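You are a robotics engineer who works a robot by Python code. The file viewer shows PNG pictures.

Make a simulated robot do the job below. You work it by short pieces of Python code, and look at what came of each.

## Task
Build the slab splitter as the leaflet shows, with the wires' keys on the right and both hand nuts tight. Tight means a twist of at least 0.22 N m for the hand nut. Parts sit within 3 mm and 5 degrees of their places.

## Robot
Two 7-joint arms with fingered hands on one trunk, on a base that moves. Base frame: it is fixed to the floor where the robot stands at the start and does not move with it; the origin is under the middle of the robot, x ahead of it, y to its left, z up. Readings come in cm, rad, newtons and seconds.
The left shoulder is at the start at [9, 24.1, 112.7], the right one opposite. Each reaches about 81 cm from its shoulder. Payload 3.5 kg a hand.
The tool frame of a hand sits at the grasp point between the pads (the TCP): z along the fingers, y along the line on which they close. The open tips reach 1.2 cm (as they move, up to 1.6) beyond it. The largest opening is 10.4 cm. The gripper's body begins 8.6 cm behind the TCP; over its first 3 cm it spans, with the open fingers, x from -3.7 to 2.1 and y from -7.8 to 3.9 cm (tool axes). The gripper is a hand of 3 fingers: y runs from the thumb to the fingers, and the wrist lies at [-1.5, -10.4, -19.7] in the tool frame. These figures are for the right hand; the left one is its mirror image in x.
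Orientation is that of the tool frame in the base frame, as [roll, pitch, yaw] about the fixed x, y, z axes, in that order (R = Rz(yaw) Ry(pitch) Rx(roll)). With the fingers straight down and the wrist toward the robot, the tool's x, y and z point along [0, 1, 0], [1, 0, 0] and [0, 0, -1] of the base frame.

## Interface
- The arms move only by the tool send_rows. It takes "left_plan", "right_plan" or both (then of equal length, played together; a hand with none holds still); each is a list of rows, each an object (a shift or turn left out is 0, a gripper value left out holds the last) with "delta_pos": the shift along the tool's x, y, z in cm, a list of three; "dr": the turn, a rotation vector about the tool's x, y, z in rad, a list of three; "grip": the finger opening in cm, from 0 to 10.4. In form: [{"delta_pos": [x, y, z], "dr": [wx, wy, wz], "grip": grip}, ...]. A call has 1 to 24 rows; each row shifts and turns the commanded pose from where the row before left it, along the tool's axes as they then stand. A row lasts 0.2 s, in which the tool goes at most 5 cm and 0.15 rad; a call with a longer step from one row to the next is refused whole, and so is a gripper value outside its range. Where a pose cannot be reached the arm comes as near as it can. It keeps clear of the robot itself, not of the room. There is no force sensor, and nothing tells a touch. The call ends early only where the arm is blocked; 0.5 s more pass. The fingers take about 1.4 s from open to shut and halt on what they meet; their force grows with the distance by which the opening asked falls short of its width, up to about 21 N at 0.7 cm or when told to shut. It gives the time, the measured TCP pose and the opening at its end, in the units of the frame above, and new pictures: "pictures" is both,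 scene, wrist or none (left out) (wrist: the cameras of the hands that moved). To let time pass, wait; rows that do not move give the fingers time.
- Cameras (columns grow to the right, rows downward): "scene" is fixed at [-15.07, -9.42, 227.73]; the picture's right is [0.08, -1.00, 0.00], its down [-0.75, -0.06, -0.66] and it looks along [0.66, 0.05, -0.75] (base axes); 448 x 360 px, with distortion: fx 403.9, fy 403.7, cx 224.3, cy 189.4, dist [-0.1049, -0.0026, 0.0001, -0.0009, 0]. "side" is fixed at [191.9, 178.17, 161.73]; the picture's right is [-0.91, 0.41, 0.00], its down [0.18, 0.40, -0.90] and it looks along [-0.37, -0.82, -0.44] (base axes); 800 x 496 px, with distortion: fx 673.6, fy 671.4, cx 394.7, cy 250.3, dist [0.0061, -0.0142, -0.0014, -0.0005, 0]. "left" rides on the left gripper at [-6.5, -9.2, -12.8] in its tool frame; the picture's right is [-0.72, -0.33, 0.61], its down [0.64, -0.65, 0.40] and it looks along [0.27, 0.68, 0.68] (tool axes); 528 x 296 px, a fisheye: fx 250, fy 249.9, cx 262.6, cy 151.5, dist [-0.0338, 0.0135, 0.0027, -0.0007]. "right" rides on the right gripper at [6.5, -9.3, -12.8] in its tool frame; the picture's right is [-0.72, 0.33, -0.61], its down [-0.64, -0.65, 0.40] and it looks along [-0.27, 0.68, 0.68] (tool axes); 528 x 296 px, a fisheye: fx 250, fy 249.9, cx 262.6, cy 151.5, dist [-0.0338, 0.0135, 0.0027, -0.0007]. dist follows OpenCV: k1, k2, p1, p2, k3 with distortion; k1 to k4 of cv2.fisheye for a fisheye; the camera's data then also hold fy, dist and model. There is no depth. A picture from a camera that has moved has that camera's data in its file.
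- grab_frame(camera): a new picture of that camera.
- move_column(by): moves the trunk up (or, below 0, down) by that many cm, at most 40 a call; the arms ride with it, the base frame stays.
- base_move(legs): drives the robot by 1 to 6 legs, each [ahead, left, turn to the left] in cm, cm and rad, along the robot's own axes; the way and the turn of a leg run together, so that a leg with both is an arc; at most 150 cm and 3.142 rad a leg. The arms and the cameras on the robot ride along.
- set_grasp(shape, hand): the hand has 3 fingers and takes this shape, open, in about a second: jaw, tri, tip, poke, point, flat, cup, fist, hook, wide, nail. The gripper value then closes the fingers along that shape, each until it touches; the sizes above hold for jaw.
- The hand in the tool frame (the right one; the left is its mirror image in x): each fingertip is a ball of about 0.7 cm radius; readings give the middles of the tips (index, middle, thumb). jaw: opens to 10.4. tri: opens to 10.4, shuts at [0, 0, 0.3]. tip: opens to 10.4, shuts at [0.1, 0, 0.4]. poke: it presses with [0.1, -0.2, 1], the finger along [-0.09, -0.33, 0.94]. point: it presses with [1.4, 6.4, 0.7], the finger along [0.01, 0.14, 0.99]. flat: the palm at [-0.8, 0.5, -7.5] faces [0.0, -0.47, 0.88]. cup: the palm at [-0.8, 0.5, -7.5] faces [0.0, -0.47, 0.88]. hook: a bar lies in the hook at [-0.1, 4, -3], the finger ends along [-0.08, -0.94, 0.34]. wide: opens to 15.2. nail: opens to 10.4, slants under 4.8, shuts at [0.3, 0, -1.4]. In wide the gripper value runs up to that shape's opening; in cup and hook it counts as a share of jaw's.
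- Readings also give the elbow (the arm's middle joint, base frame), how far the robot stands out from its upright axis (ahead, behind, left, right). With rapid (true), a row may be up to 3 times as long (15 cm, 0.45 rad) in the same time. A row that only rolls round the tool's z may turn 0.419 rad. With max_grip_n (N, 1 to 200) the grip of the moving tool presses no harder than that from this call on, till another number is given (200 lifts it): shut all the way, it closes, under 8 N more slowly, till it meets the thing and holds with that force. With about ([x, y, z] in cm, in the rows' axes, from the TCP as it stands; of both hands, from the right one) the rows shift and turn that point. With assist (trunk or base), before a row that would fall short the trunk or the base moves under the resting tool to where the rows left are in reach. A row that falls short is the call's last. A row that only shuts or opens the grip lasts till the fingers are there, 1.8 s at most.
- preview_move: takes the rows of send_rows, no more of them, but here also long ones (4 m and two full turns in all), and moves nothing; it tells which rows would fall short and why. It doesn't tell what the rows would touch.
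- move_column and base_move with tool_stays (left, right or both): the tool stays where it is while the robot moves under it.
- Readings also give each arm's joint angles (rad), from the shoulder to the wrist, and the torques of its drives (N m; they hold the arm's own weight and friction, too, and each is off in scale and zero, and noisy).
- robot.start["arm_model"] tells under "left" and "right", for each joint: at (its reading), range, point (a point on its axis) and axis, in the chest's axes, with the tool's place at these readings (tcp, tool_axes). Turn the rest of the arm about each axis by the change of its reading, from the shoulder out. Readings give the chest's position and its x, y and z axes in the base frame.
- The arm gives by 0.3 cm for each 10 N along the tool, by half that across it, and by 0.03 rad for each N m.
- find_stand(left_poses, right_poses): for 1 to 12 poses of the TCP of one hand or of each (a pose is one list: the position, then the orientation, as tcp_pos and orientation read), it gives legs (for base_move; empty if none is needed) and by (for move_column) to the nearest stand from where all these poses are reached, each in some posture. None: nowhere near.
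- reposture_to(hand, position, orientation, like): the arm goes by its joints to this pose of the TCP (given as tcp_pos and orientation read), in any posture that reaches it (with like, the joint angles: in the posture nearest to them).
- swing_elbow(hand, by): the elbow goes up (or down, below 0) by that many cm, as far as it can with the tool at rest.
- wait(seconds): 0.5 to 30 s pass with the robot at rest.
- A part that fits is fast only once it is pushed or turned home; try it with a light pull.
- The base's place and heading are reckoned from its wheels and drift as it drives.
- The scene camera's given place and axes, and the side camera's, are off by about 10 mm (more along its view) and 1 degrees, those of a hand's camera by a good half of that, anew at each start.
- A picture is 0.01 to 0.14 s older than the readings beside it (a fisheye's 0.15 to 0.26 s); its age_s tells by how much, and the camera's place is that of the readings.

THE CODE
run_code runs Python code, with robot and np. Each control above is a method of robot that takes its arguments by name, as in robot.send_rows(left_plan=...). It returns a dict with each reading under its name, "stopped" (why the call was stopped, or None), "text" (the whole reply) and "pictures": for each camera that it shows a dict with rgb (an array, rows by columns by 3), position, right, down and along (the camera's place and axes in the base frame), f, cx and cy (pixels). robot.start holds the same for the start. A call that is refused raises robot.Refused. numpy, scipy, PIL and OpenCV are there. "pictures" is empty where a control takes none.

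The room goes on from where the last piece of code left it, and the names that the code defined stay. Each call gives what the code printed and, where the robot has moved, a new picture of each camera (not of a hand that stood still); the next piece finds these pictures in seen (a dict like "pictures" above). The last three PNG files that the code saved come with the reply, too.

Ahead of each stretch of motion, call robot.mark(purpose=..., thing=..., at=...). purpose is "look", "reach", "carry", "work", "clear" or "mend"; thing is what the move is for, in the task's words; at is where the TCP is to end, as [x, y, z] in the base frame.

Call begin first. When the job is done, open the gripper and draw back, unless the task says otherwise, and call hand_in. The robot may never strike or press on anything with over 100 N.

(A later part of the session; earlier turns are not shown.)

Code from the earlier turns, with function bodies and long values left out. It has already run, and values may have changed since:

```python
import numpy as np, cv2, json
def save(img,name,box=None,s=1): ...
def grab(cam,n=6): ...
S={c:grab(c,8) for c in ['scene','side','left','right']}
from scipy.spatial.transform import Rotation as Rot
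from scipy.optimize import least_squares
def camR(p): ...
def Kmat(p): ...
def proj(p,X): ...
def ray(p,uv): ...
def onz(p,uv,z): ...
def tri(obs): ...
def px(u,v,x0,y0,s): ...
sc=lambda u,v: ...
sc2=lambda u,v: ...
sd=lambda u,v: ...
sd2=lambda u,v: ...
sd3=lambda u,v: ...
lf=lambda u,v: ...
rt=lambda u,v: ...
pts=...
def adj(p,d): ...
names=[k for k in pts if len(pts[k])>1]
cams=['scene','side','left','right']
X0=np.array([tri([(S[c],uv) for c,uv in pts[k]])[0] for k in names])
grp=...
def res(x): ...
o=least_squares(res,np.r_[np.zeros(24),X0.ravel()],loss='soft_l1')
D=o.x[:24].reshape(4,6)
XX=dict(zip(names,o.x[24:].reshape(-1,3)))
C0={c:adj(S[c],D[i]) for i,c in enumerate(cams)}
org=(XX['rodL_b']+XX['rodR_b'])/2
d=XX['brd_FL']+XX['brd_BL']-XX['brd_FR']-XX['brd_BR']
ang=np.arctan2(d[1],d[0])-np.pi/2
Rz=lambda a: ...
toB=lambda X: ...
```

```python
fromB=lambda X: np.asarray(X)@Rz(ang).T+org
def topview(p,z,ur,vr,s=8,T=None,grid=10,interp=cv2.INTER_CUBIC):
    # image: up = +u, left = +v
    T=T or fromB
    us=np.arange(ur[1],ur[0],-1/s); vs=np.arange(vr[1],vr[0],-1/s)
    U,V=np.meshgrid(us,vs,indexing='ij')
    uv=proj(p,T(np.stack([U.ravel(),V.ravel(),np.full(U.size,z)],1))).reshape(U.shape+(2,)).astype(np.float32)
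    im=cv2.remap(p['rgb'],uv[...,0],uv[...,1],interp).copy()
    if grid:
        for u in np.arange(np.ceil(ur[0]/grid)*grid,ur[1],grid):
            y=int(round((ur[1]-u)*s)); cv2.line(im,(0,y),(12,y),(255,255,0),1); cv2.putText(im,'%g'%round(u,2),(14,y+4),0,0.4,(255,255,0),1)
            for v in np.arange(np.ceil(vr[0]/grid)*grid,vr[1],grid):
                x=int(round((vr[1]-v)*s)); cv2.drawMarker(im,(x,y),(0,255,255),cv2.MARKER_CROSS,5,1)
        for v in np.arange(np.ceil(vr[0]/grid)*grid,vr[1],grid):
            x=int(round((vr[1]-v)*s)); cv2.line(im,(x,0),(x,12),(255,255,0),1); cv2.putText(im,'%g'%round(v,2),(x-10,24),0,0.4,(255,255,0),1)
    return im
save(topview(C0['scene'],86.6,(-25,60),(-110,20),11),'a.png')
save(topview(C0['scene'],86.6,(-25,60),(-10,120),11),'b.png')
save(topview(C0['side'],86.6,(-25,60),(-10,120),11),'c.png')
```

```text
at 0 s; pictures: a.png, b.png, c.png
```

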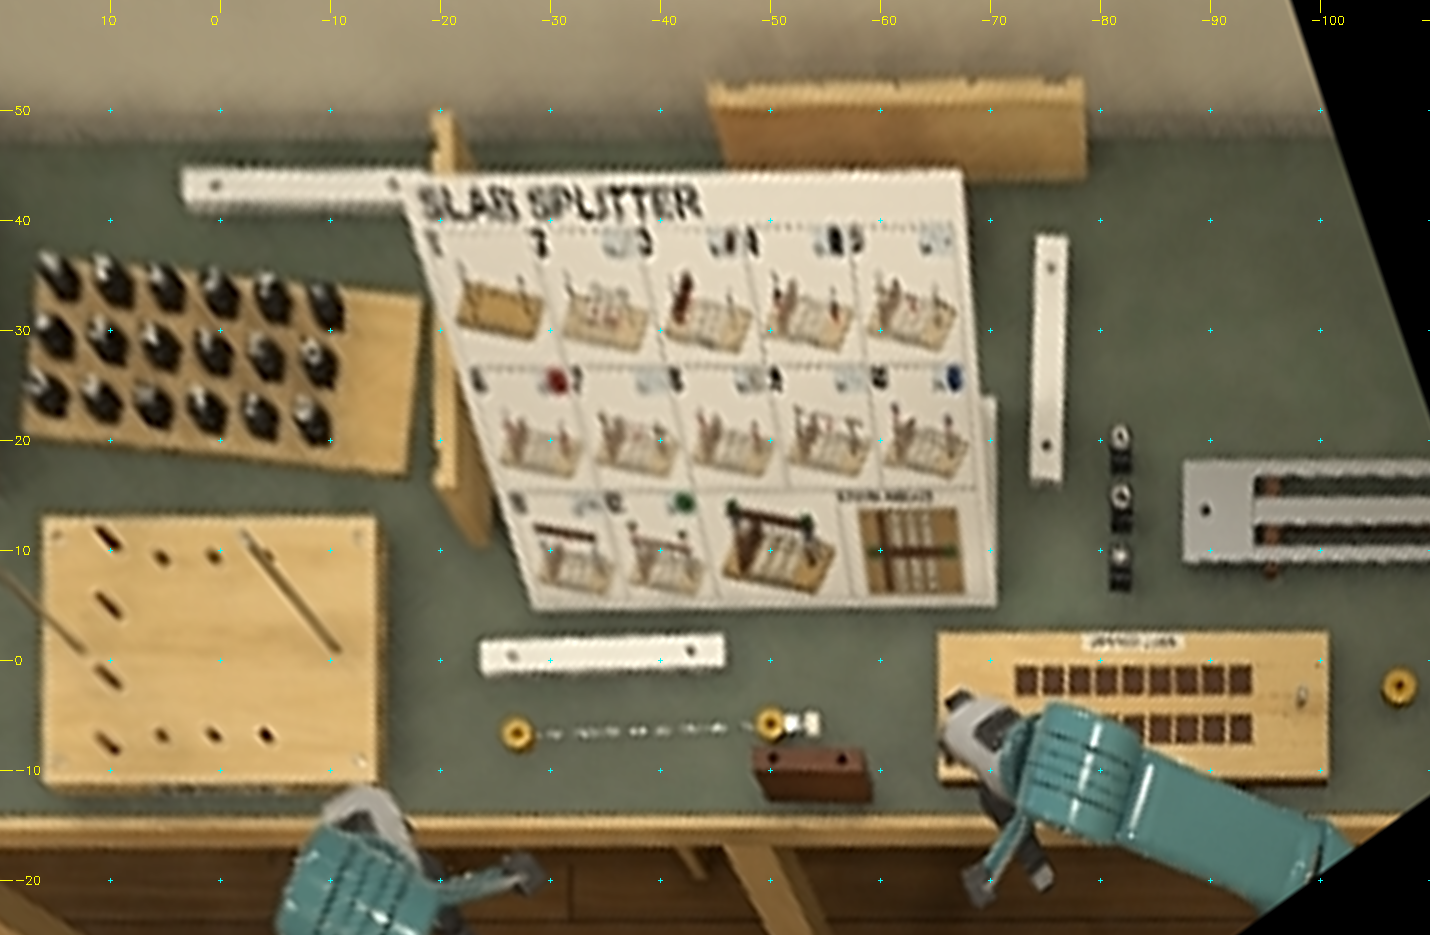

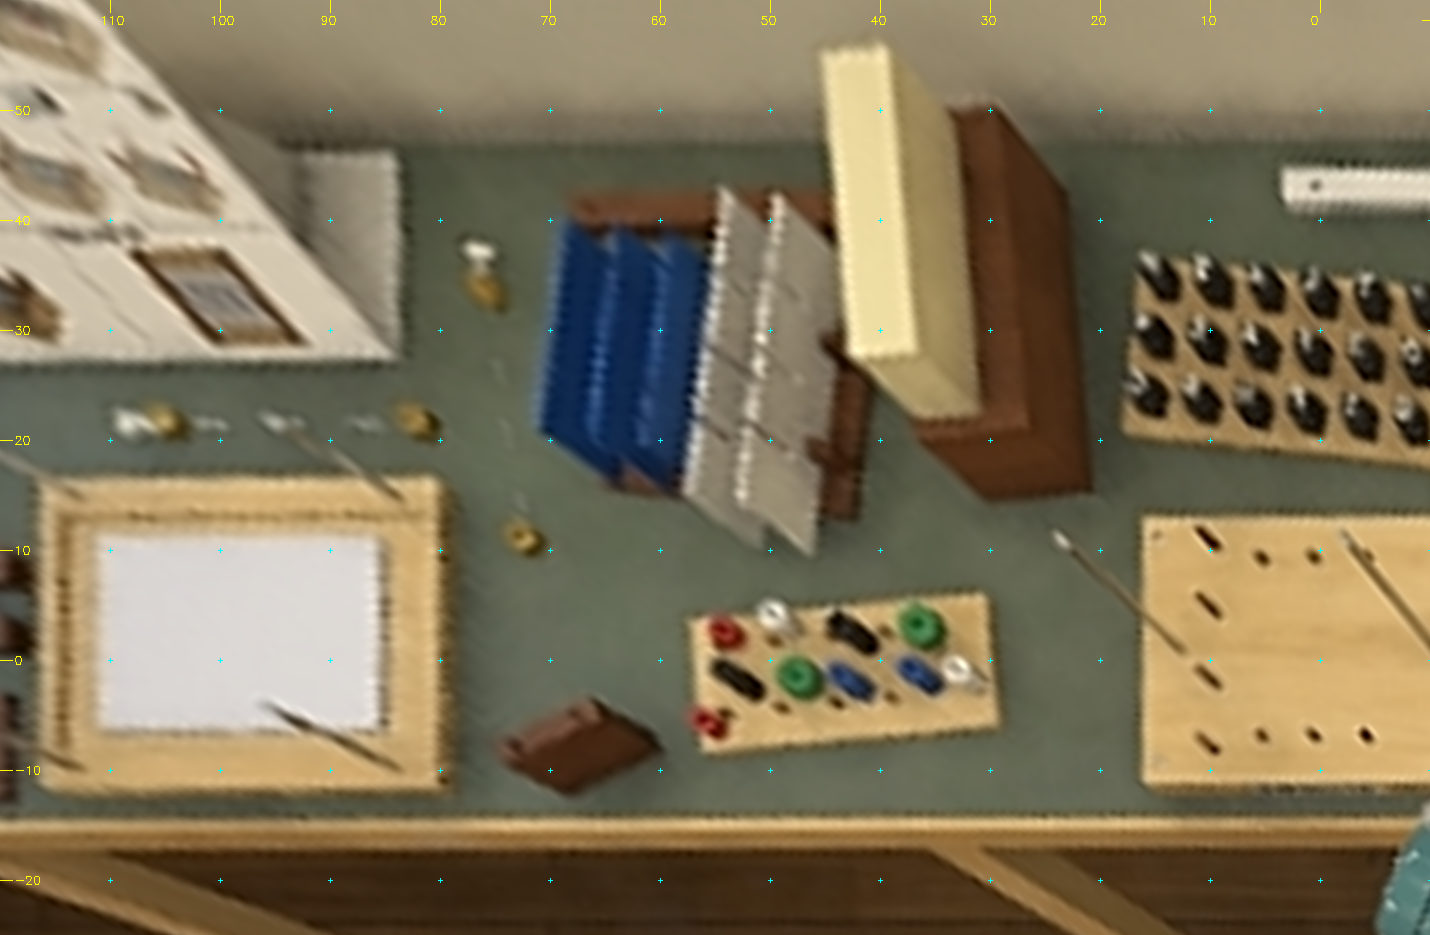

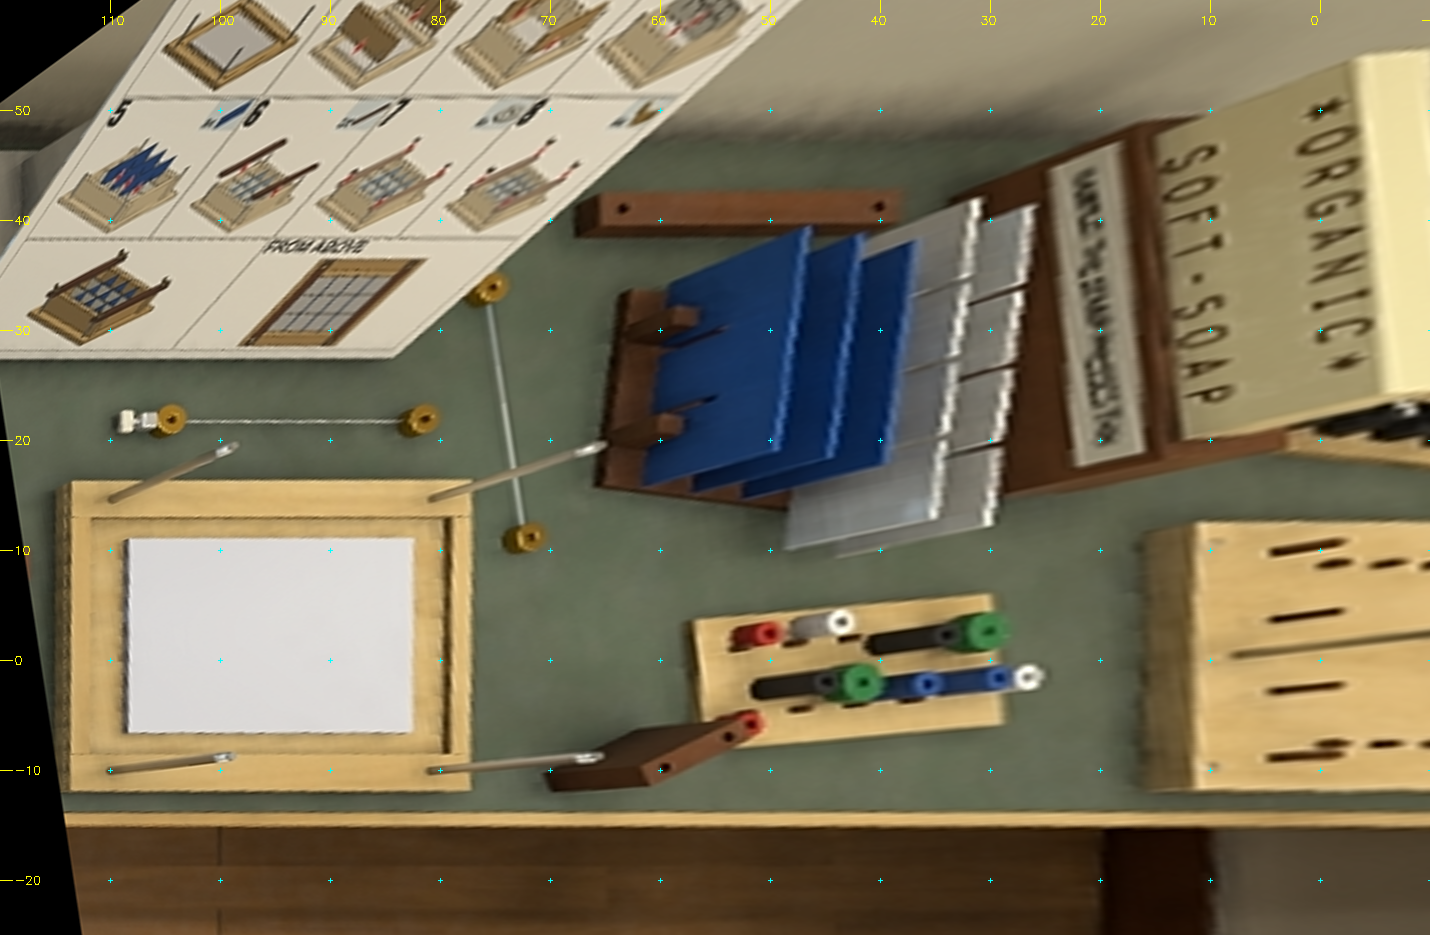

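```python
im=cv2.resize(S['side']['rgb'][0:400,440:800],None,fx=3,fy=3,interpolation=cv2.INTER_CUBIC).copy()
def circ(p,c,r,z,im,x0,y0,s,col):
    a=np.linspace(0,2*np.pi,60); q=proj(p,np.stack([c[0]+r*np.cos(a),c[1]+r*np.sin(a),0*a+z],1))
    q=((q-[x0,y0]+.5)*s-.5).astype(np.int32); cv2.polylines(im,[q],True,col,1)
for z,r in [(15,24),(60,10),(80,20),(86,20),(100,20)]: circ(C0['side'],(0,0),r,z,im,440,0,3,(255,255,0))
save(im,'a.png')
save(S['scene']['rgb'],'b.png',(0,100,448,360),3)
for uv in [(258,335),(52,181),(135,250)]: print(toB(onz(C0['scene'],uv,0)))
AM=robot.start['arm_model']
def fk_chest(h,q):
    m=AM[h]; R=np.eye(3); t=np.zeros(3); pts_=[]
    for i in range(7):
        a=np.array(m['axis'][i]); a/=np.linalg.norm(a); p=np.array(m['point'][i])
        pts_.append(R@p+t)
        Ri=Rot.from_rotvec(a*(q[i]-m['at'][i])).as_matrix()
        t=t+R@(p-Ri@p); R=R@Ri
    return R@np.array(m['tcp'])+t, R@np.array(m['tool_axes']).T, pts_
s0=robot.start
cA=np.array(s0['chest axes']).T; cP=np.array(s0['chest position'])
for h in ['left','right']:
    p,R,pp=fk_chest(h,s0[h+'_joint angles']); print(cA@p+cP,'\n',cA@R); print(np.array(pp)@cA.T+cP)
```

```text
[[ -7.702 -46.098   0.   ]]
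[[ -8.605 147.311   0.   ]]
[[-11.292  51.121   0.   ]]
[ 51.997   2.98  121.893] 
 [[-0.001  1.    -0.001]
 [ 1.     0.001  0.001]
 [ 0.    -0.001 -1.   ]]
[[  8.921  17.33  112.769]
 [  8.921  24.03  112.769]
 [ 17.337  25.365 115.815]
 [ 36.783  26.076 124.497]
 [ 40.128  19.7   130.471]
 [ 41.575   4.475 141.63 ]
 [ 44.887   4.479 137.236]]
[ 43.059 -34.996 108.094] 
 [[ 0.001  1.    -0.001]
 [ 1.    -0.001 -0.   ]
 [-0.    -0.001 -1.   ]]
[[  8.921 -17.37  112.769]
 [  8.921 -24.07  112.769]
 [ 11.316 -32.64  111.13 ]
 [ 19.047 -52.41  109.243]
 [ 24.688 -48.684 115.712]
 [ 32.626 -36.491 127.823]
 [ 35.938 -36.493 123.428]]
at 0 s; pictures: a.png, b.png
```

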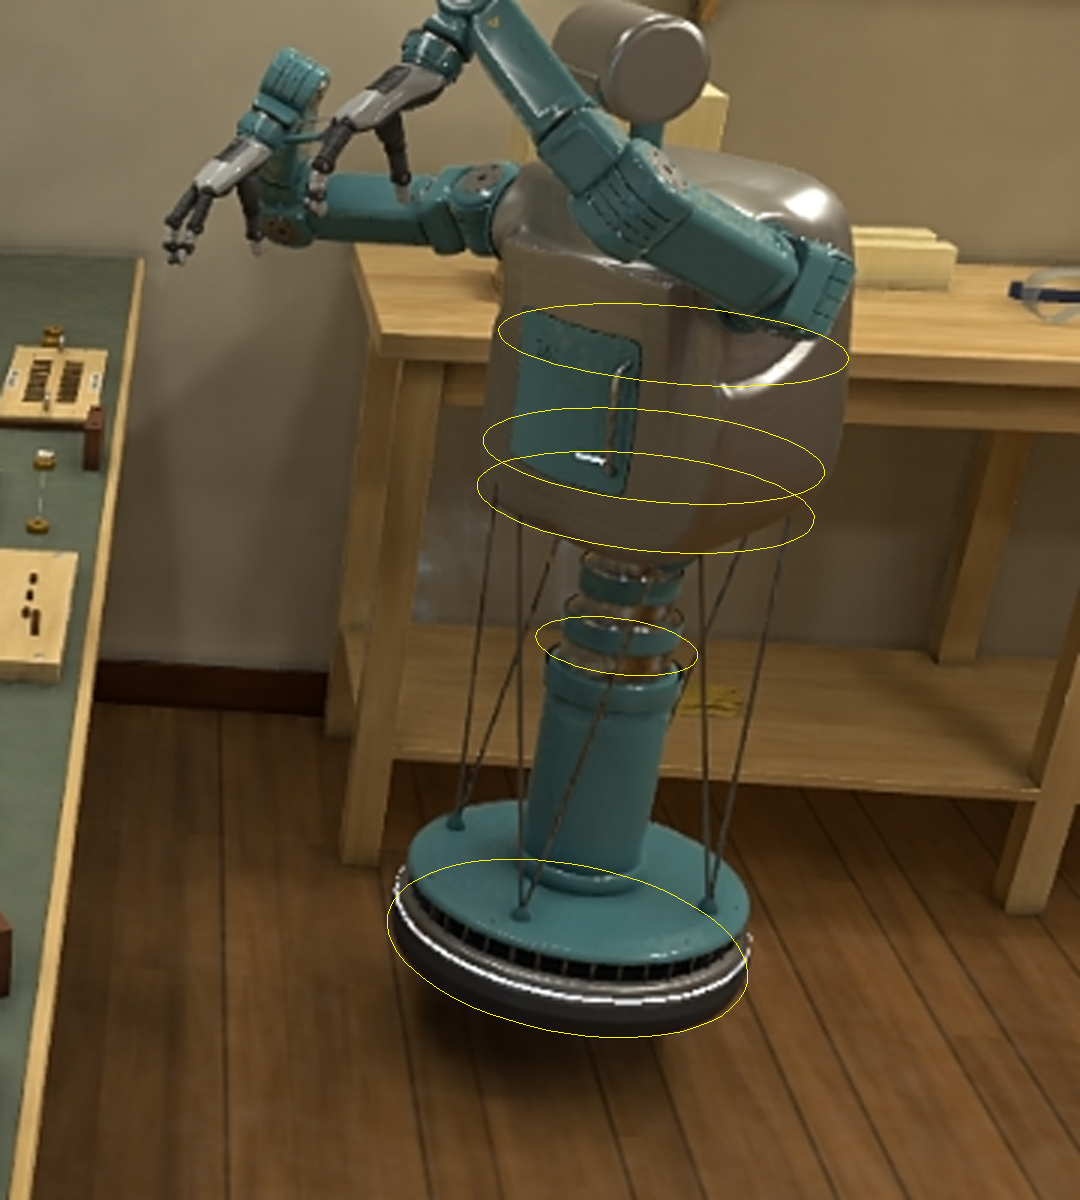

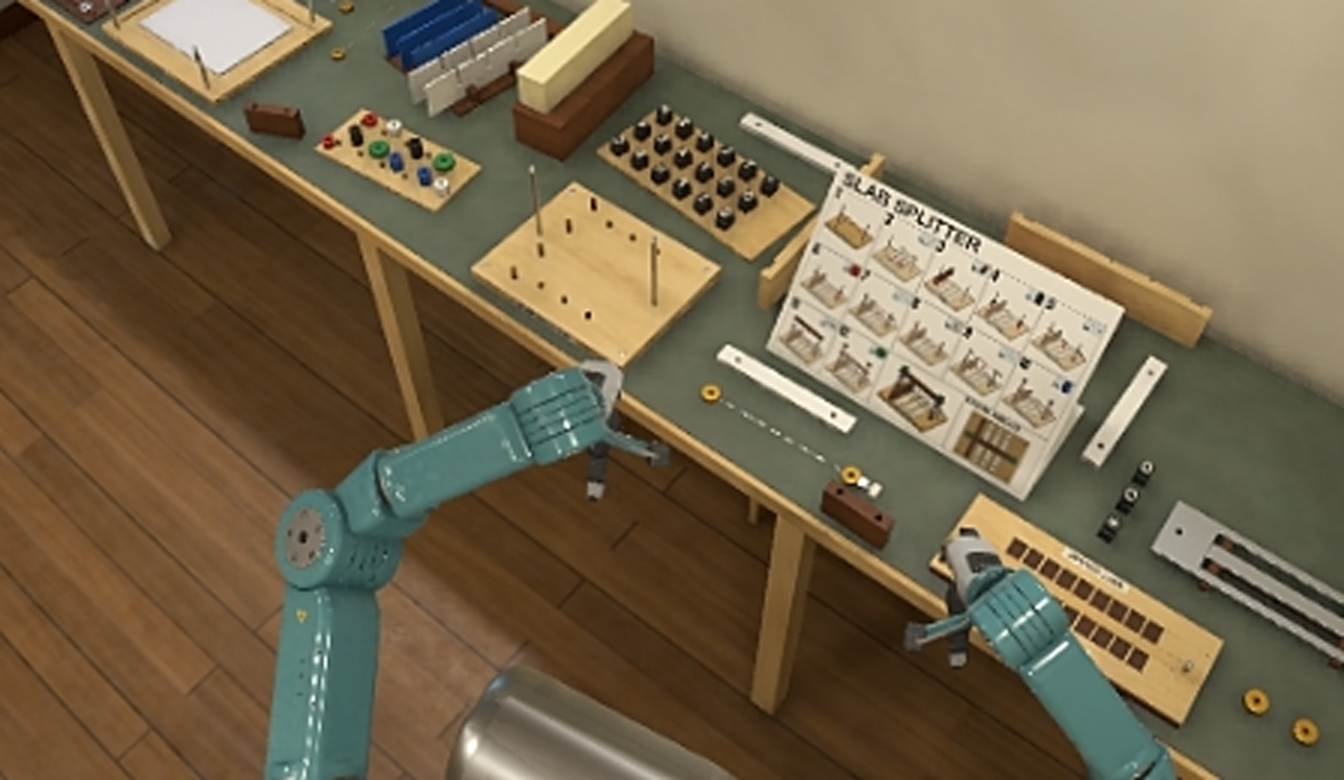

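```python
ST={'r':robot.start}
LOG=[]
def upd(r):
    ST['r']=r; LOG.append({k:v for k,v in r.items() if k not in('pictures',)})
    if r.get('stopped'): print('STOPPED:',r['stopped'])
    return r
def pose(h,r=None):
    r=r or ST['r']; return np.array(r[h+'_tcp_pos'],float), Rot.from_euler('xyz',r[h+'_orientation']).as_matrix()
R0=np.array([[0,1,0],[1,0,0],[0,0,-1.]])
def RB(psi,lean=0,side=0):
    # tool orientation in the bench frame: yaw psi (deg); lean>0 fingers point toward tool +y ; side about tool y
    return Rz(np.radians(psi))@R0@Rot.from_rotvec([-np.radians(lean),0,0]).as_matrix()@Rot.from_rotvec([0,np.radians(side),0]).as_matrix()
def poseB(h,r=None):
    p,R=pose(h,r); return toB(p),Rz(-ang)@R
def angs(R):
    y=R[:,1]; psi=np.degrees(np.arctan2(y[1],y[0])); M=(Rz(np.radians(psi))@R0).T@R
    e=Rot.from_matrix(M).as_euler('XYZ',degrees=True); return np.array([psi,-e[0],e[1]])
def baseB():
    x,y,t=ST['r']['robot x, y, heading']; b=toB([x,y,0]); return np.array([b[0],b[1],np.degrees(t-ang)])
def show():
    r=ST['r']; print('t',r['time_s'],'base',baseB(),'chest',r['chest position'],'pitch',round(np.degrees(np.arcsin(-r['chest axes'][0][2])),1))
    for h in ['left','right']:
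        p,R=poseB(h); print(h,p,angs(R),'open',r[h+'_opening'],r[h+'_shape'],'elbow',toB(r[h+'_elbow']),'q',r[h+'_joint angles'])
robot.mark(purpose='reach',thing='slats',at=list(fromB([23,-75.3,87])))
r=upd(robot.move_column(by=14)); print(r['text']); show()
```

```text
time_s: 2.3
left_tcp_pos: [52.11, 2.98, 135.64]
left_orientation: [-3.136, -0.002, 1.571]
left_opening: 10.33
left_shape: jaw
left_fingertips: [[-0.54, 5.74, 0.37], [1.16, 5.9, 0.39], [-0.01, -5.92, 0.22]]
left_joint angles: [1.906, 0.052, -0.878, 1.246, 0.93, -2.012, 0.904]
left_joint torques: [16.35, 1.17, 4.58, -0.2, -0.34, 0.12, 0.03]
left_elbow: [34.0, 23.49, 136.6]
right_tcp_pos: [43.3, -34.93, 121.86]
right_orientation: [-3.138, 0.001, 1.571]
right_opening: 10.37
right_shape: jaw
right_fingertips: [[0.57, 5.7, 0.28], [-1.19, 5.97, 0.38], [0.05, -5.88, 0.21]]
right_joint angles: [1.134, 1.129, -0.365, 2.103, 1.257, -1.841, 0.658]
right_joint torques: [8.22, 2.6, 4.16, -0.9, -0.23, 0.62, -0.03]
right_elbow: [18.37, -50.98, 123.05]
trunk travel left (down, up): [-36.5, 38.9]
robot x, y, heading: [-0.19, 0.17, -0.003]
stands out: [59.8, 24.0, 30.8, 58.5]
chest position: [2.96, 0.05, 127.35]
chest axes: [[0.9968, 0.0, -0.0803], [0.0, 1.0, 0.0], [0.0803, 0.0, 0.9968]]
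t 2.3 base [-80.421 -67.702  33.611] chest [2.96, 0.05, 127.35] pitch 4.6
left [-38.514 -36.285 135.64 ] [33.796 -0.32   0.115] open 10.33 jaw elbow [-64.971 -29.308 136.6  ] q [1.906, 0.052, -0.878, 1.246, 0.93, -2.012, 0.904]
right [-24.757 -72.692 121.86 ] [33.795 -0.206 -0.057] open 10.37 jaw elbow [-36.553 -99.895 123.05 ] q [1.134, 1.129, -0.365, 2.103, 1.257, -1.841, 0.658]
at 2 s; pictures: scene, right, left, side
```

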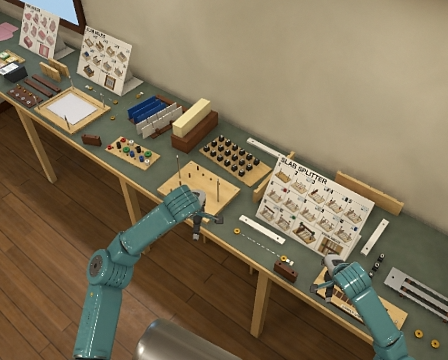

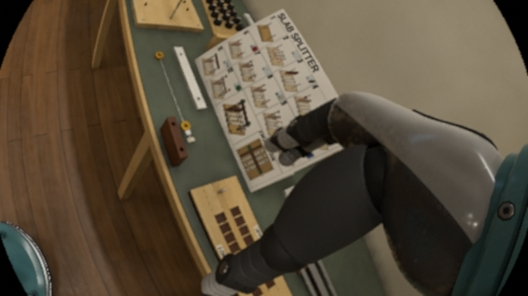

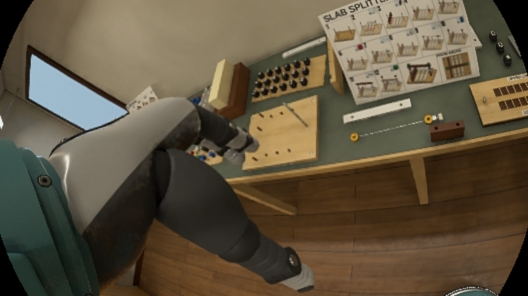

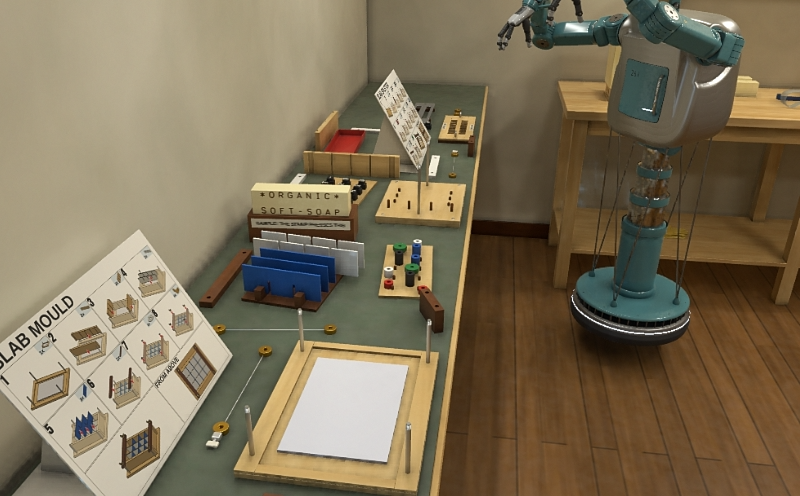

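```python
DB=[]; EP={'n':0}
def snap(cam,n=8,tag=''):
    p=grab(cam,n); p['cam']=cam; p['ep']=EP['n']; p['tag']=tag; p['r']={k:v for k,v in ST['r'].items() if k not in('pictures','text','arm_model')}
    p['id']=len(DB); DB.append(p); return p
for c in ['left','right']:
    p=S[c]; p.update(cam=c,ep=0,tag='start',r={k:v for k,v in robot.start.items() if k not in('pictures','text','arm_model')},id=len(DB)); DB.append(p)
for c in ['left','right']: snap(c,10,'raised')
def ik(h,pB,RB_,base,chest=None,seeds=12,q0=None):
    # base=(u,v,heading deg) in the bench frame
    cx,cz,pit=chest or (3.15,127.35,0.0804)
    Rb=Rz(np.radians(base[2])); Rc=Rb@Rot.from_rotvec([0,pit,0]).as_matrix(); pc=np.array([base[0],base[1],0])+Rb@[cx,0,cz]
    pt=Rc.T@(np.array(pB)-pc); Rt=Rc.T@RB_
    rg=np.array(AM[h]['range']); out=[]
    rng=np.random.default_rng(0)
    def f(q):
        p,R,_=fk_chest(h,q); return np.r_[(p-pt),30*Rot.from_matrix(R.T@Rt).as_rotvec(),0.02*((q-rg.mean(1))/(rg[:,1]-rg[:,0])*2)**3]
    for i in range(seeds):
        qs=np.clip(q0 if (q0 is not None and i==0) else (np.array(ST['r'][h+'_joint angles'])+(rng.normal(0,.7,7) if i else 0)),rg[:,0]+.02,rg[:,1]-.02)
        o=least_squares(f,qs,bounds=(rg[:,0],rg[:,1]),max_nfev=60)
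        e=np.linalg.norm(o.fun[:6]); m=np.min(np.minimum(o.x-rg[:,0],rg[:,1]-o.x))
        el=Rc@fk_chest(h,o.x)[2][3]+pc
        out.append((round(e,2),round(m,2),o.x.round(2),el.round(0)))
    out.sort(key=lambda a:(a[0]>0.1,a[0] if a[0]>0.1 else -a[1]))
    return out[0]
import time; t=time.time()
b=(-41,-70,33.6)
print(ik('right',[23,-75.3,87],RB(90),b,seeds=3))
print(ik('right',[23,-75.3,97],RB(90),b,seeds=3))
print(ik('left',[0.3,-35,87],RB(0),b,seeds=3))
print(ik('left',[-1,-42,103],RB(0),b,seeds=3))
b=(-43,0,0)
print(ik('right',[-4.5,4.7,89],RB(90),b,seeds=3))
print(ik('left',[-3,-4.7,89],RB(-90),b,seeds=3))
print(time.time()-t)
save(DB[3]['rgb'],'a.png',(180,0,360,200),6)
```

```text
(np.float64(0.0), np.float64(0.92), array([ 0.72,  0.92, -0.7 ,  1.13,  1.69, -1.09, -1.18]), array([  1., -99., 113.]))
(np.float64(0.0), np.float64(0.9), array([ 1.16,  1.17, -1.22,  1.34,  1.96, -1.03, -1.03]), array([   2., -102.,  121.]))
(np.float64(0.0), np.float64(0.86), array([ 1.05,  0.46, -1.37,  1.47,  0.73, -0.86,  0.54]), array([-36., -25., 112.]))
(np.float64(0.0), np.float64(0.66), array([ 1.43,  0.46, -1.46,  1.86,  0.91, -1.19,  0.87]), array([-33., -23., 121.]))
(np.float64(0.0), np.float64(0.75), array([ 1.04,  0.34, -1.41,  1.66,  1.22, -0.95, -0.38]), array([-14., -32., 111.]))
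(np.float64(0.0), np.float64(0.69), array([ 0.9 ,  0.29, -1.19,  1.59,  1.15, -1.1 , -0.5 ]), array([-15.,  30., 108.]))
9.802498579025269
at 2 s; pictures: a.png
```

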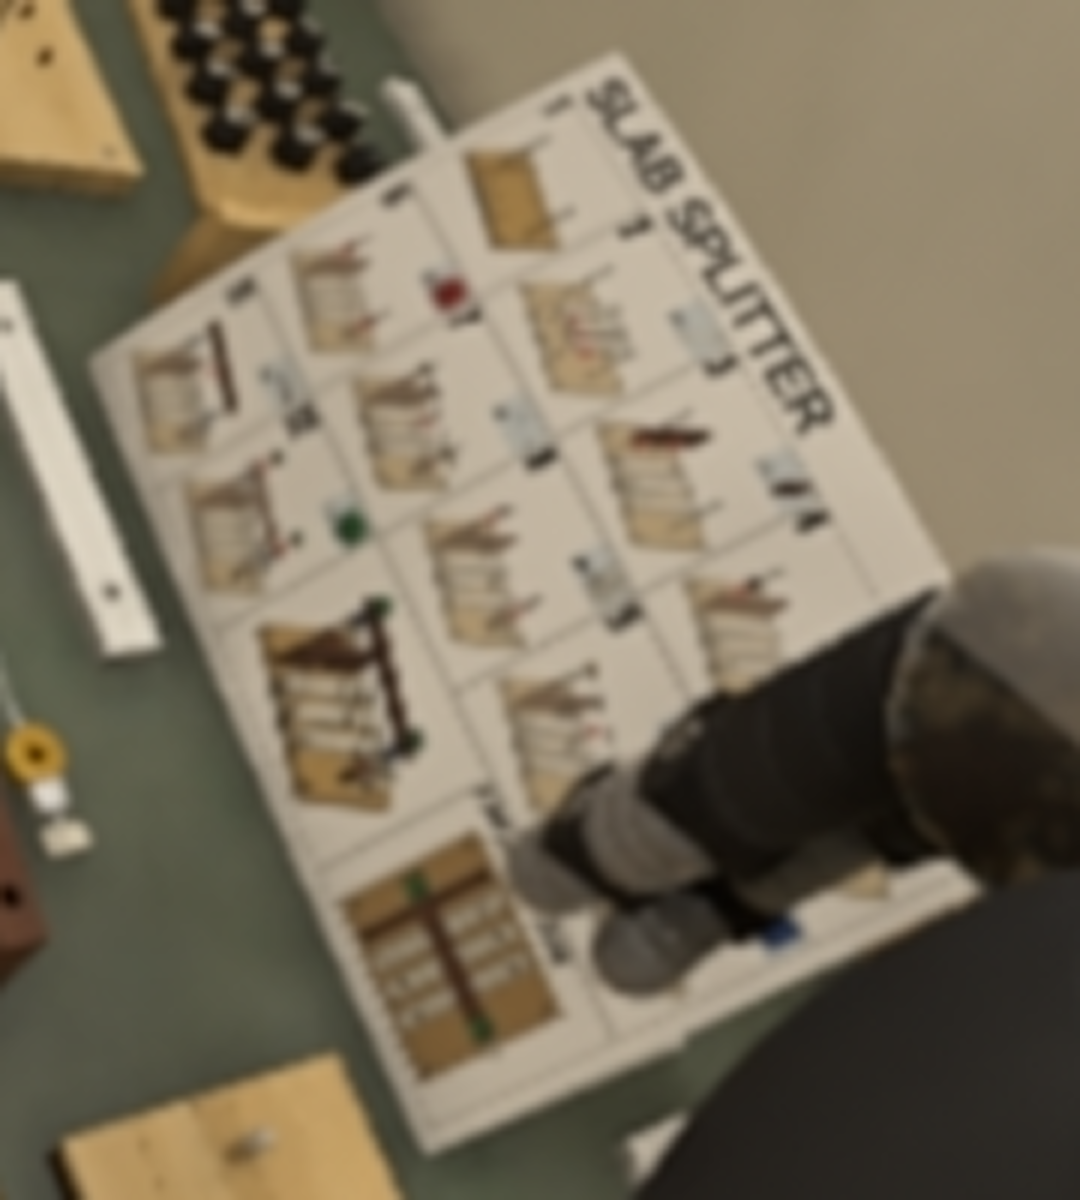

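```python
def drive(*targets,**kw):
    cur=baseB(); legs=[]
    for tg in targets:
        d=Rz(-np.radians(cur[2]))@np.array([tg[0]-cur[0],tg[1]-cur[1],0]); th=np.radians(tg[2]-cur[2])
        if abs(th)>1e-4: d=Rz(-th/2)@d*(th/2)/np.sin(th/2)
        legs.append([float(d[0]),float(d[1]),float(th)]); cur=np.array(tg,float)
    r=upd(robot.base_move(legs=legs,**kw)); EP['n']+=1; return r
from scipy.spatial.transform import Slerp
def path_rows(h,wps,step=4.0,rstep=0.13,start=None,n=None):
    """wps: list of (posB,RB or None,grip or None[,step]); straight pieces"""
    p,R=start or poseB(h); rows=[]; g=None
    for w in wps:
        p1=np.array(w[0],float) if w[0] is not None else p; R1=w[1] if w[1] is not None else R
        st=w[3] if len(w)>3 else step
        rv=Rot.from_matrix(R.T@R1).as_rotvec()
        k=max(1,int(np.ceil(np.linalg.norm(p1-p)/st-1e-6)),int(np.ceil(np.linalg.norm(rv)/rstep-1e-6)))
        if n and len(wps)==1: k=max(k,n)
        Rc=R
        for i in range(k):
            row={'delta_pos':[float(a) for a in Rc.T@((p1-p)/k)],'dr':[float(a) for a in rv/k]}
            if w[2] is not None: row['grip']=float(w[2])
            rows.append(row); Rc=Rc@Rot.from_rotvec(rv/k).as_matrix()
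        p,R=p1,R1
    return rows
def curve_rows(h,ctrl,R1=None,grip=None,step=4.2,rstep=0.135,start=None,rot_win=(0,1),n=None,rv=None,grip_at=0.0):
    """smooth Bezier path from the present pose through control points (last = goal); turning within rot_win"""
    from math import comb
    p,R=start or poseB(h); Pn=np.array([p]+[np.array(c,float) for c in ctrl]); m=len(Pn)-1
    ts=np.linspace(0,1,400); B=sum(comb(m,i)*(ts**i*(1-ts)**(m-i))[:,None]*Pn[i] for i in range(m+1))
    L=np.r_[0,np.cumsum(np.linalg.norm(np.diff(B,axis=0),axis=1))]
    if rv is None: rv=Rot.from_matrix(R.T@(R if R1 is None else R1)).as_rotvec()
    k=max(1,int(np.ceil(L[-1]/step)),int(np.ceil(np.linalg.norm(rv)/rstep/(rot_win[1]-rot_win[0]))),n or 0)
    rows=[]; pc,Rc=p,R
    for i in range(1,k+1):
        s=i/k; pn=np.array([np.interp(s*L[-1],L,B[:,j]) for j in range(3)]) if L[-1]>1e-6 else p
        a=np.clip((s-rot_win[0])/(rot_win[1]-rot_win[0]),0,1); Rn=R@Rot.from_rotvec(rv*a).as_matrix()
        row={'delta_pos':[float(x) for x in Rc.T@(pn-pc)],'dr':[float(x) for x in Rot.from_matrix(Rc.T@Rn).as_rotvec()]}
        if grip is not None and s>=grip_at: row['grip']=float(grip)
        rows.append(row); pc,Rc=pn,Rn
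    return rows
ZR={'delta_pos':[0,0,0],'dr':[0,0,0]}
def prev(left=None,right=None,**kw):
    a={}
    n=max(len(left or []),len(right or []))
    if left: a['left_plan']=(left+[ZR]*n)[:n]
    if right: a['right_plan']=(right+[ZR]*n)[:n]
    r=robot.preview_move(**a,**kw); return r['text']
def send(left=None,right=None,**kw):
    n=max(len(left or []),len(right or []))
    for i in range(0,n,24):
        a={}
        if left: a['left_plan']=(left+[ZR]*n)[:n][i:i+24]
        if right: a['right_plan']=(right+[ZR]*n)[:n][i:i+24]
        r=upd(robot.send_rows(**a,**kw))
        if r.get('stopped'): break
    return r
r=drive((-42.5,-70,33.6)); print(r['text']); show()
pl=snap('left',10,'stand1'); pr=snap('right',10,'stand1')
```

```text
time_s: 5.2
left_tcp_pos: [82.05, -19.8, 135.82]
left_orientation: [-3.139, -0.001, 1.577]
left_opening: 10.33
left_shape: jaw
left_fingertips: [[-0.54, 5.74, 0.37], [1.16, 5.9, 0.39], [-0.01, -5.92, 0.22]]
left_joint angles: [1.909, 0.052, -0.878, 1.244, 0.932, -2.012, 0.904]
left_joint torques: [15.73, 1.78, 4.46, -0.11, -0.4, 0.27, 0.16]
left_elbow: [63.37, 0.76, 136.44]
right_tcp_pos: [73.24, -57.72, 122.02]
right_orientation: [-3.139, 0.002, 1.576]
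right_opening: 10.37
right_shape: jaw
right_fingertips: [[0.57, 5.7, 0.28], [-1.19, 5.97, 0.38], [0.05, -5.88, 0.21]]
right_joint angles: [1.136, 1.129, -0.363, 2.103, 1.257, -1.841, 0.66]
right_joint torques: [8.01, 3.26, 3.97, -0.81, -0.31, 0.73, -0.06]
right_elbow: [48.67, -74.02, 122.67]
trunk travel left (down, up): [-36.7, 38.7]
robot x, y, heading: [30.14, -23.09, 0.006]
stands out: [59.7, 24.0, 30.8, 58.5]
chest position: [32.86, -23.05, 127.32]
chest axes: [[0.9968, 0.0046, -0.0798], [-0.0047, 1.0, -0.0002], [0.0798, 0.0006, 0.9968]]
t 5.2 base [-42.278 -70.169  34.127] chest [32.86, -23.05, 127.32] pitch 4.6
left [ -0.963 -38.57  135.82 ] [34.139 -0.149  0.057] open 10.33 jaw elbow [-27.921 -31.869 136.44 ] q [1.909, 0.052, -0.878, 1.244, 0.932, -2.012, 0.904]
right [ 12.8   -74.986 122.02 ] [34.081 -0.149 -0.115] open 10.37 jaw elbow [   1.442 -102.196  122.67 ] q [1.136, 1.129, -0.363, 2.103, 1.257, -1.841, 0.66]
at 5 s; pictures: scene, right, left, side
```

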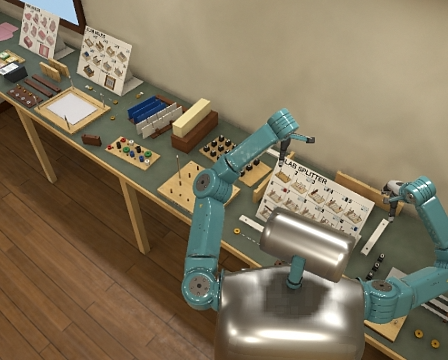

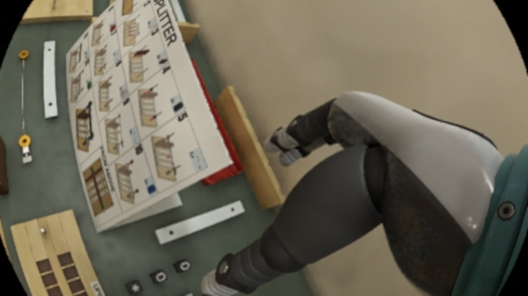

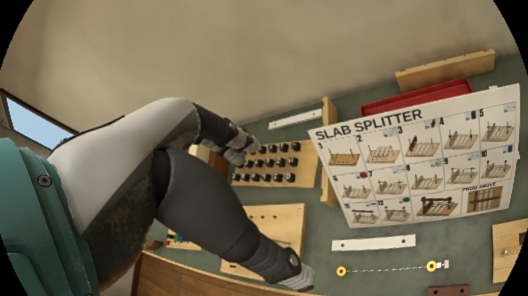

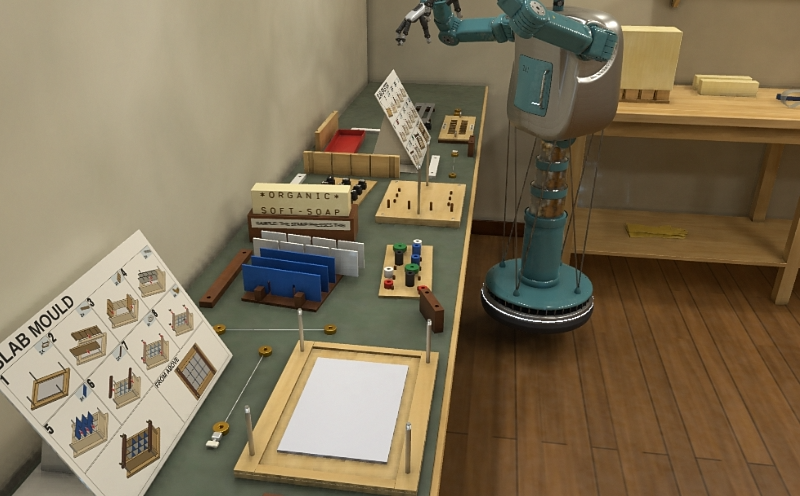

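```python
L=curve_rows('left',[[-1,-38,106]],RB(12),grip=5.5,n=9)
Rr=curve_rows('right',[[22,-82,122],[23.5,-79,116],[23.5,-78,104]],RB(90),grip=5.5,n=9)
print(len(L),len(Rr)); print(prev(L,Rr))
robot.mark(purpose='reach',thing='slats',at=list(fromB([23.5,-78,104])))
r=send(L,Rr); show()
pl=snap('left',12,'leaflet'); pr=snap('right',12,'slatB hi')
def planeview(p,o,ex,ey,w,h,s):
    X,Y=np.meshgrid(np.arange(0,w,1/s),np.arange(0,h,1/s))
    Pw=np.array(o)+X.reshape(-1,1)*ex+Y.reshape(-1,1)*ey
    uv=proj(p,fromB(Pw)).reshape(X.shape+(2,)).astype(np.float32)
    return cv2.remap(p['rgb'],uv[...,0],uv[...,1],cv2.INTER_CUBIC)
ey=np.array([-14.7,0,-26.3]); ey/=np.linalg.norm(ey)
save(planeview(pl,np.array([19.6,-27,112.6])-ey,np.array([0,-1,0]),ey,46,33,32),'a.png')
```

```text
9 9
every row is in reach
left fingertips at the last pose, as now bent (base frame): [[87.5, -22.1, 105.7], [88.2, -20.5, 105.6], [76.8, -17.2, 105.8]]
right fingertips at the last pose, as now bent (base frame): [[83.2, -61.1, 103.7], [84.7, -62.0, 103.6], [77.2, -71.1, 103.8]]
t 7.5 base [-42.256 -70.166  34.127] chest [32.88, -23.08, 127.32] pitch 4.6
left [ -0.836 -38.256 105.83 ] [12.137  0.034  0.229] open 5.28 jaw elbow [-34.247 -23.744 120.41 ] q [1.384, 0.422, -1.29, 1.761, 0.857, -1.372, 0.895]
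right [ 23.442 -78.106 103.91 ] [89.83   0.206 -0.057] open 5.35 jaw elbow [   0.427 -100.445  117.06 ] q [0.862, 1.014, -0.401, 1.278, 1.59, -1.499, -0.962]
at 7 s; pictures: scene, right, left, side, a.png
```

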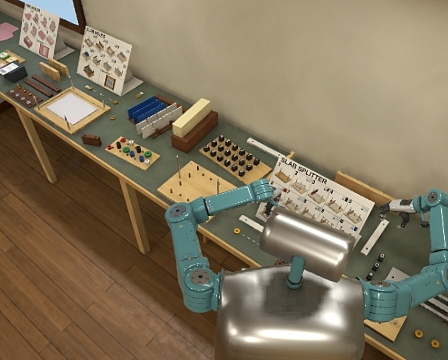

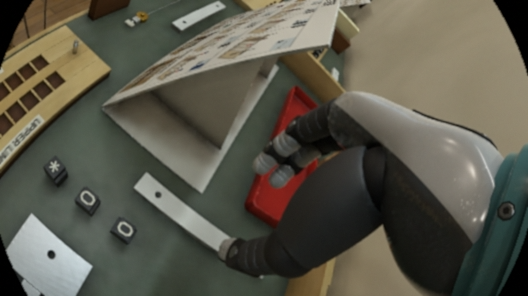

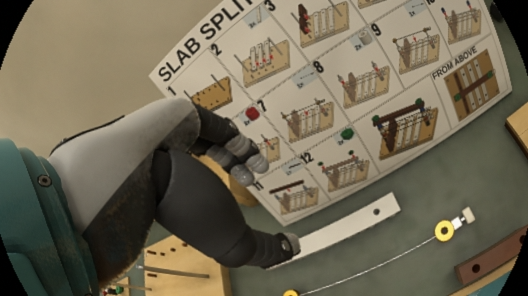

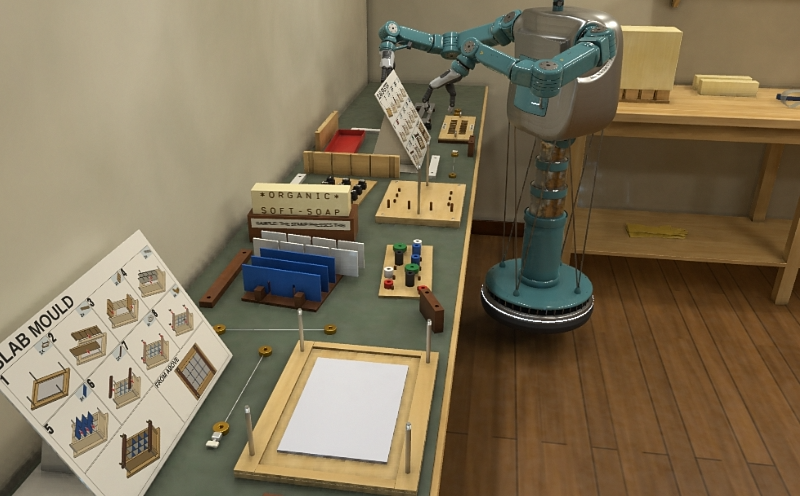

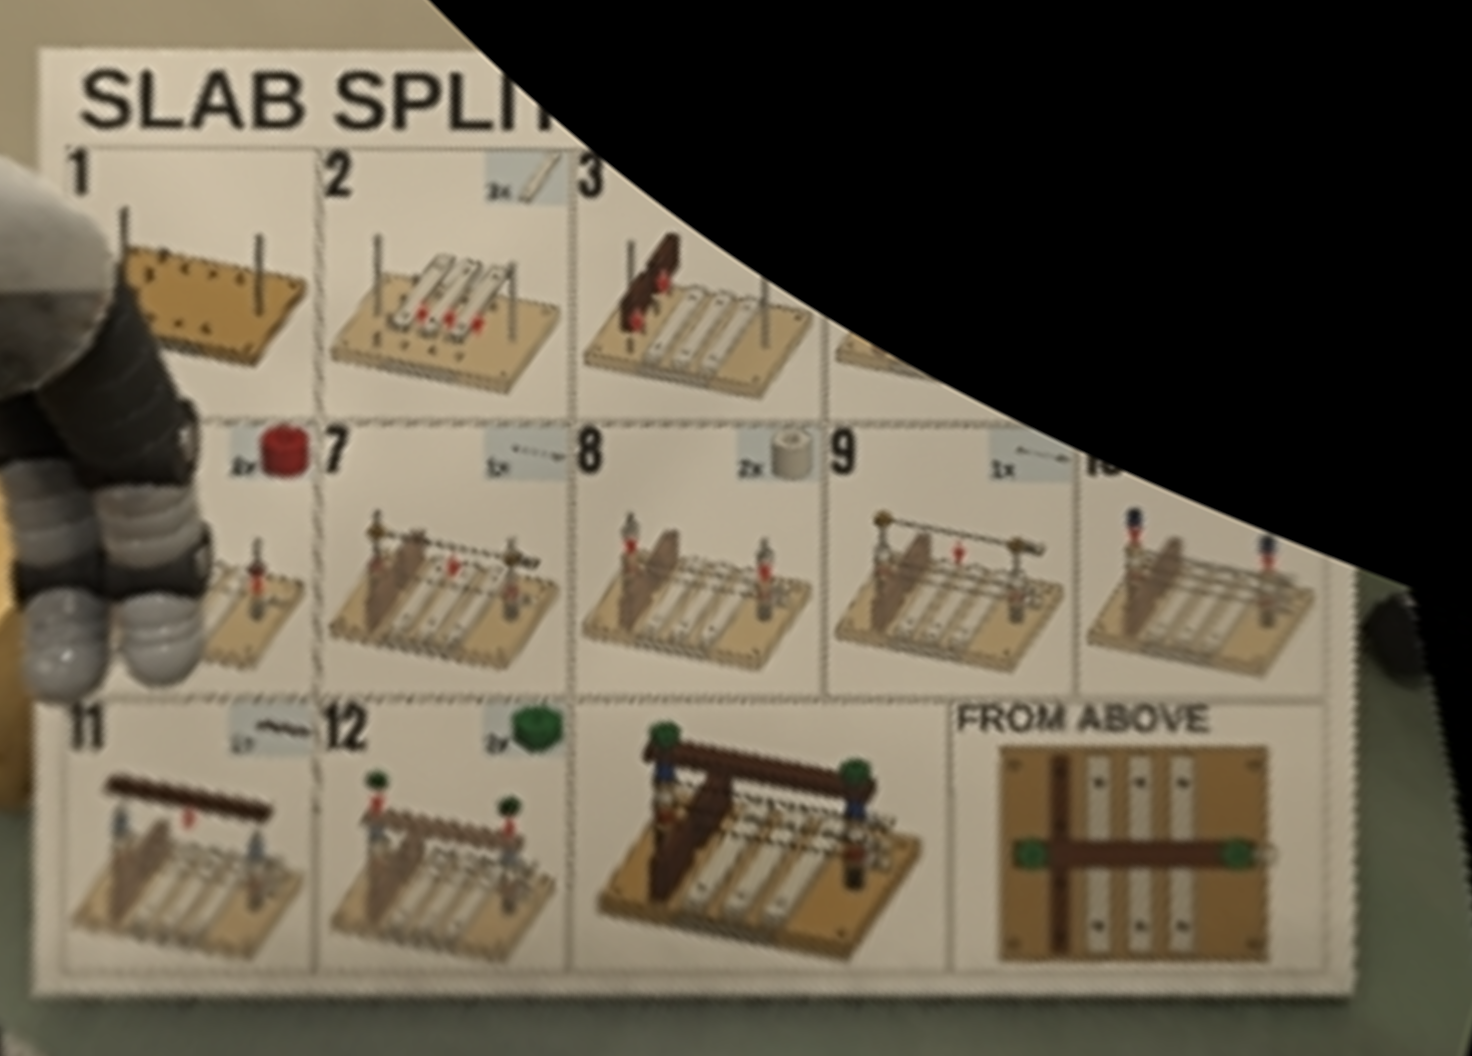

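```python
def zoom(p,box=None,s=3,gain=1.0):
    im=p['rgb']; box=box or (0,0,im.shape[1],im.shape[0])
    im=cv2.resize(im[box[1]:box[3],box[0]:box[2]],None,fx=s,fy=s,interpolation=cv2.INTER_CUBIC)
    if gain!=1: im=(255*(im/255.)**(1/gain)).astype(np.uint8)
    return im.copy()
def dpoly(im,uv,box,s,col=(255,0,0),closed=True):
    q=(((np.array(uv)-box[:2]+.5)*s-.5)*16).astype(np.int32); cv2.polylines(im,[q],closed,col,1,cv2.LINE_AA,4)
def ball(p,c,r):
    v=c-p['position']; v/=np.linalg.norm(v); a=np.cross(v,[0,0,1.]); a/=np.linalg.norm(a); b=np.cross(v,a)
    t=np.linspace(0,2*np.pi,40)[:,None]; return proj(p,c+r*(np.cos(t)*a+np.sin(t)*b))
ims=[]
for p in (pl,pr):
    h=p['cam']; P_,R_=pose(h,p['r']); box=(190,110,340,290); im=zoom(p,box,5,1.5)
    for t in p['r'][h+'_fingertips']: dpoly(im,ball(p,P_+R_@t,.7),box,5)
    ims.append(im)
    print(h,(p['position']-P_)@R_, (R_.T@camR(p)).T, p['r'][h+'_fingertips'])
save(np.hstack(ims),'a.png')
save(planeview(DB[5],np.array([19.6,-27,112.6])-ey,np.array([0,-1,0]),ey,46,33,30),'b.png')
```

```text
left [ -6.542  -9.34  -12.732] [[-0.718 -0.327  0.614]
 [ 0.642 -0.652  0.404]
 [ 0.268  0.684  0.678]] [[-0.56, 3.32, 0.36], [1.16, 3.38, 0.38], [0.04, -3.52, 0.33]]
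right [  6.476  -9.349 -12.99 ] [[-0.719  0.327 -0.613]
 [-0.641 -0.654  0.403]
 [-0.269  0.682  0.68 ]] [[0.58, 3.47, 0.41], [-1.07, 3.5, 0.42], [0.0, -3.51, 0.34]]
at 7 s; pictures: a.png, b.png
```

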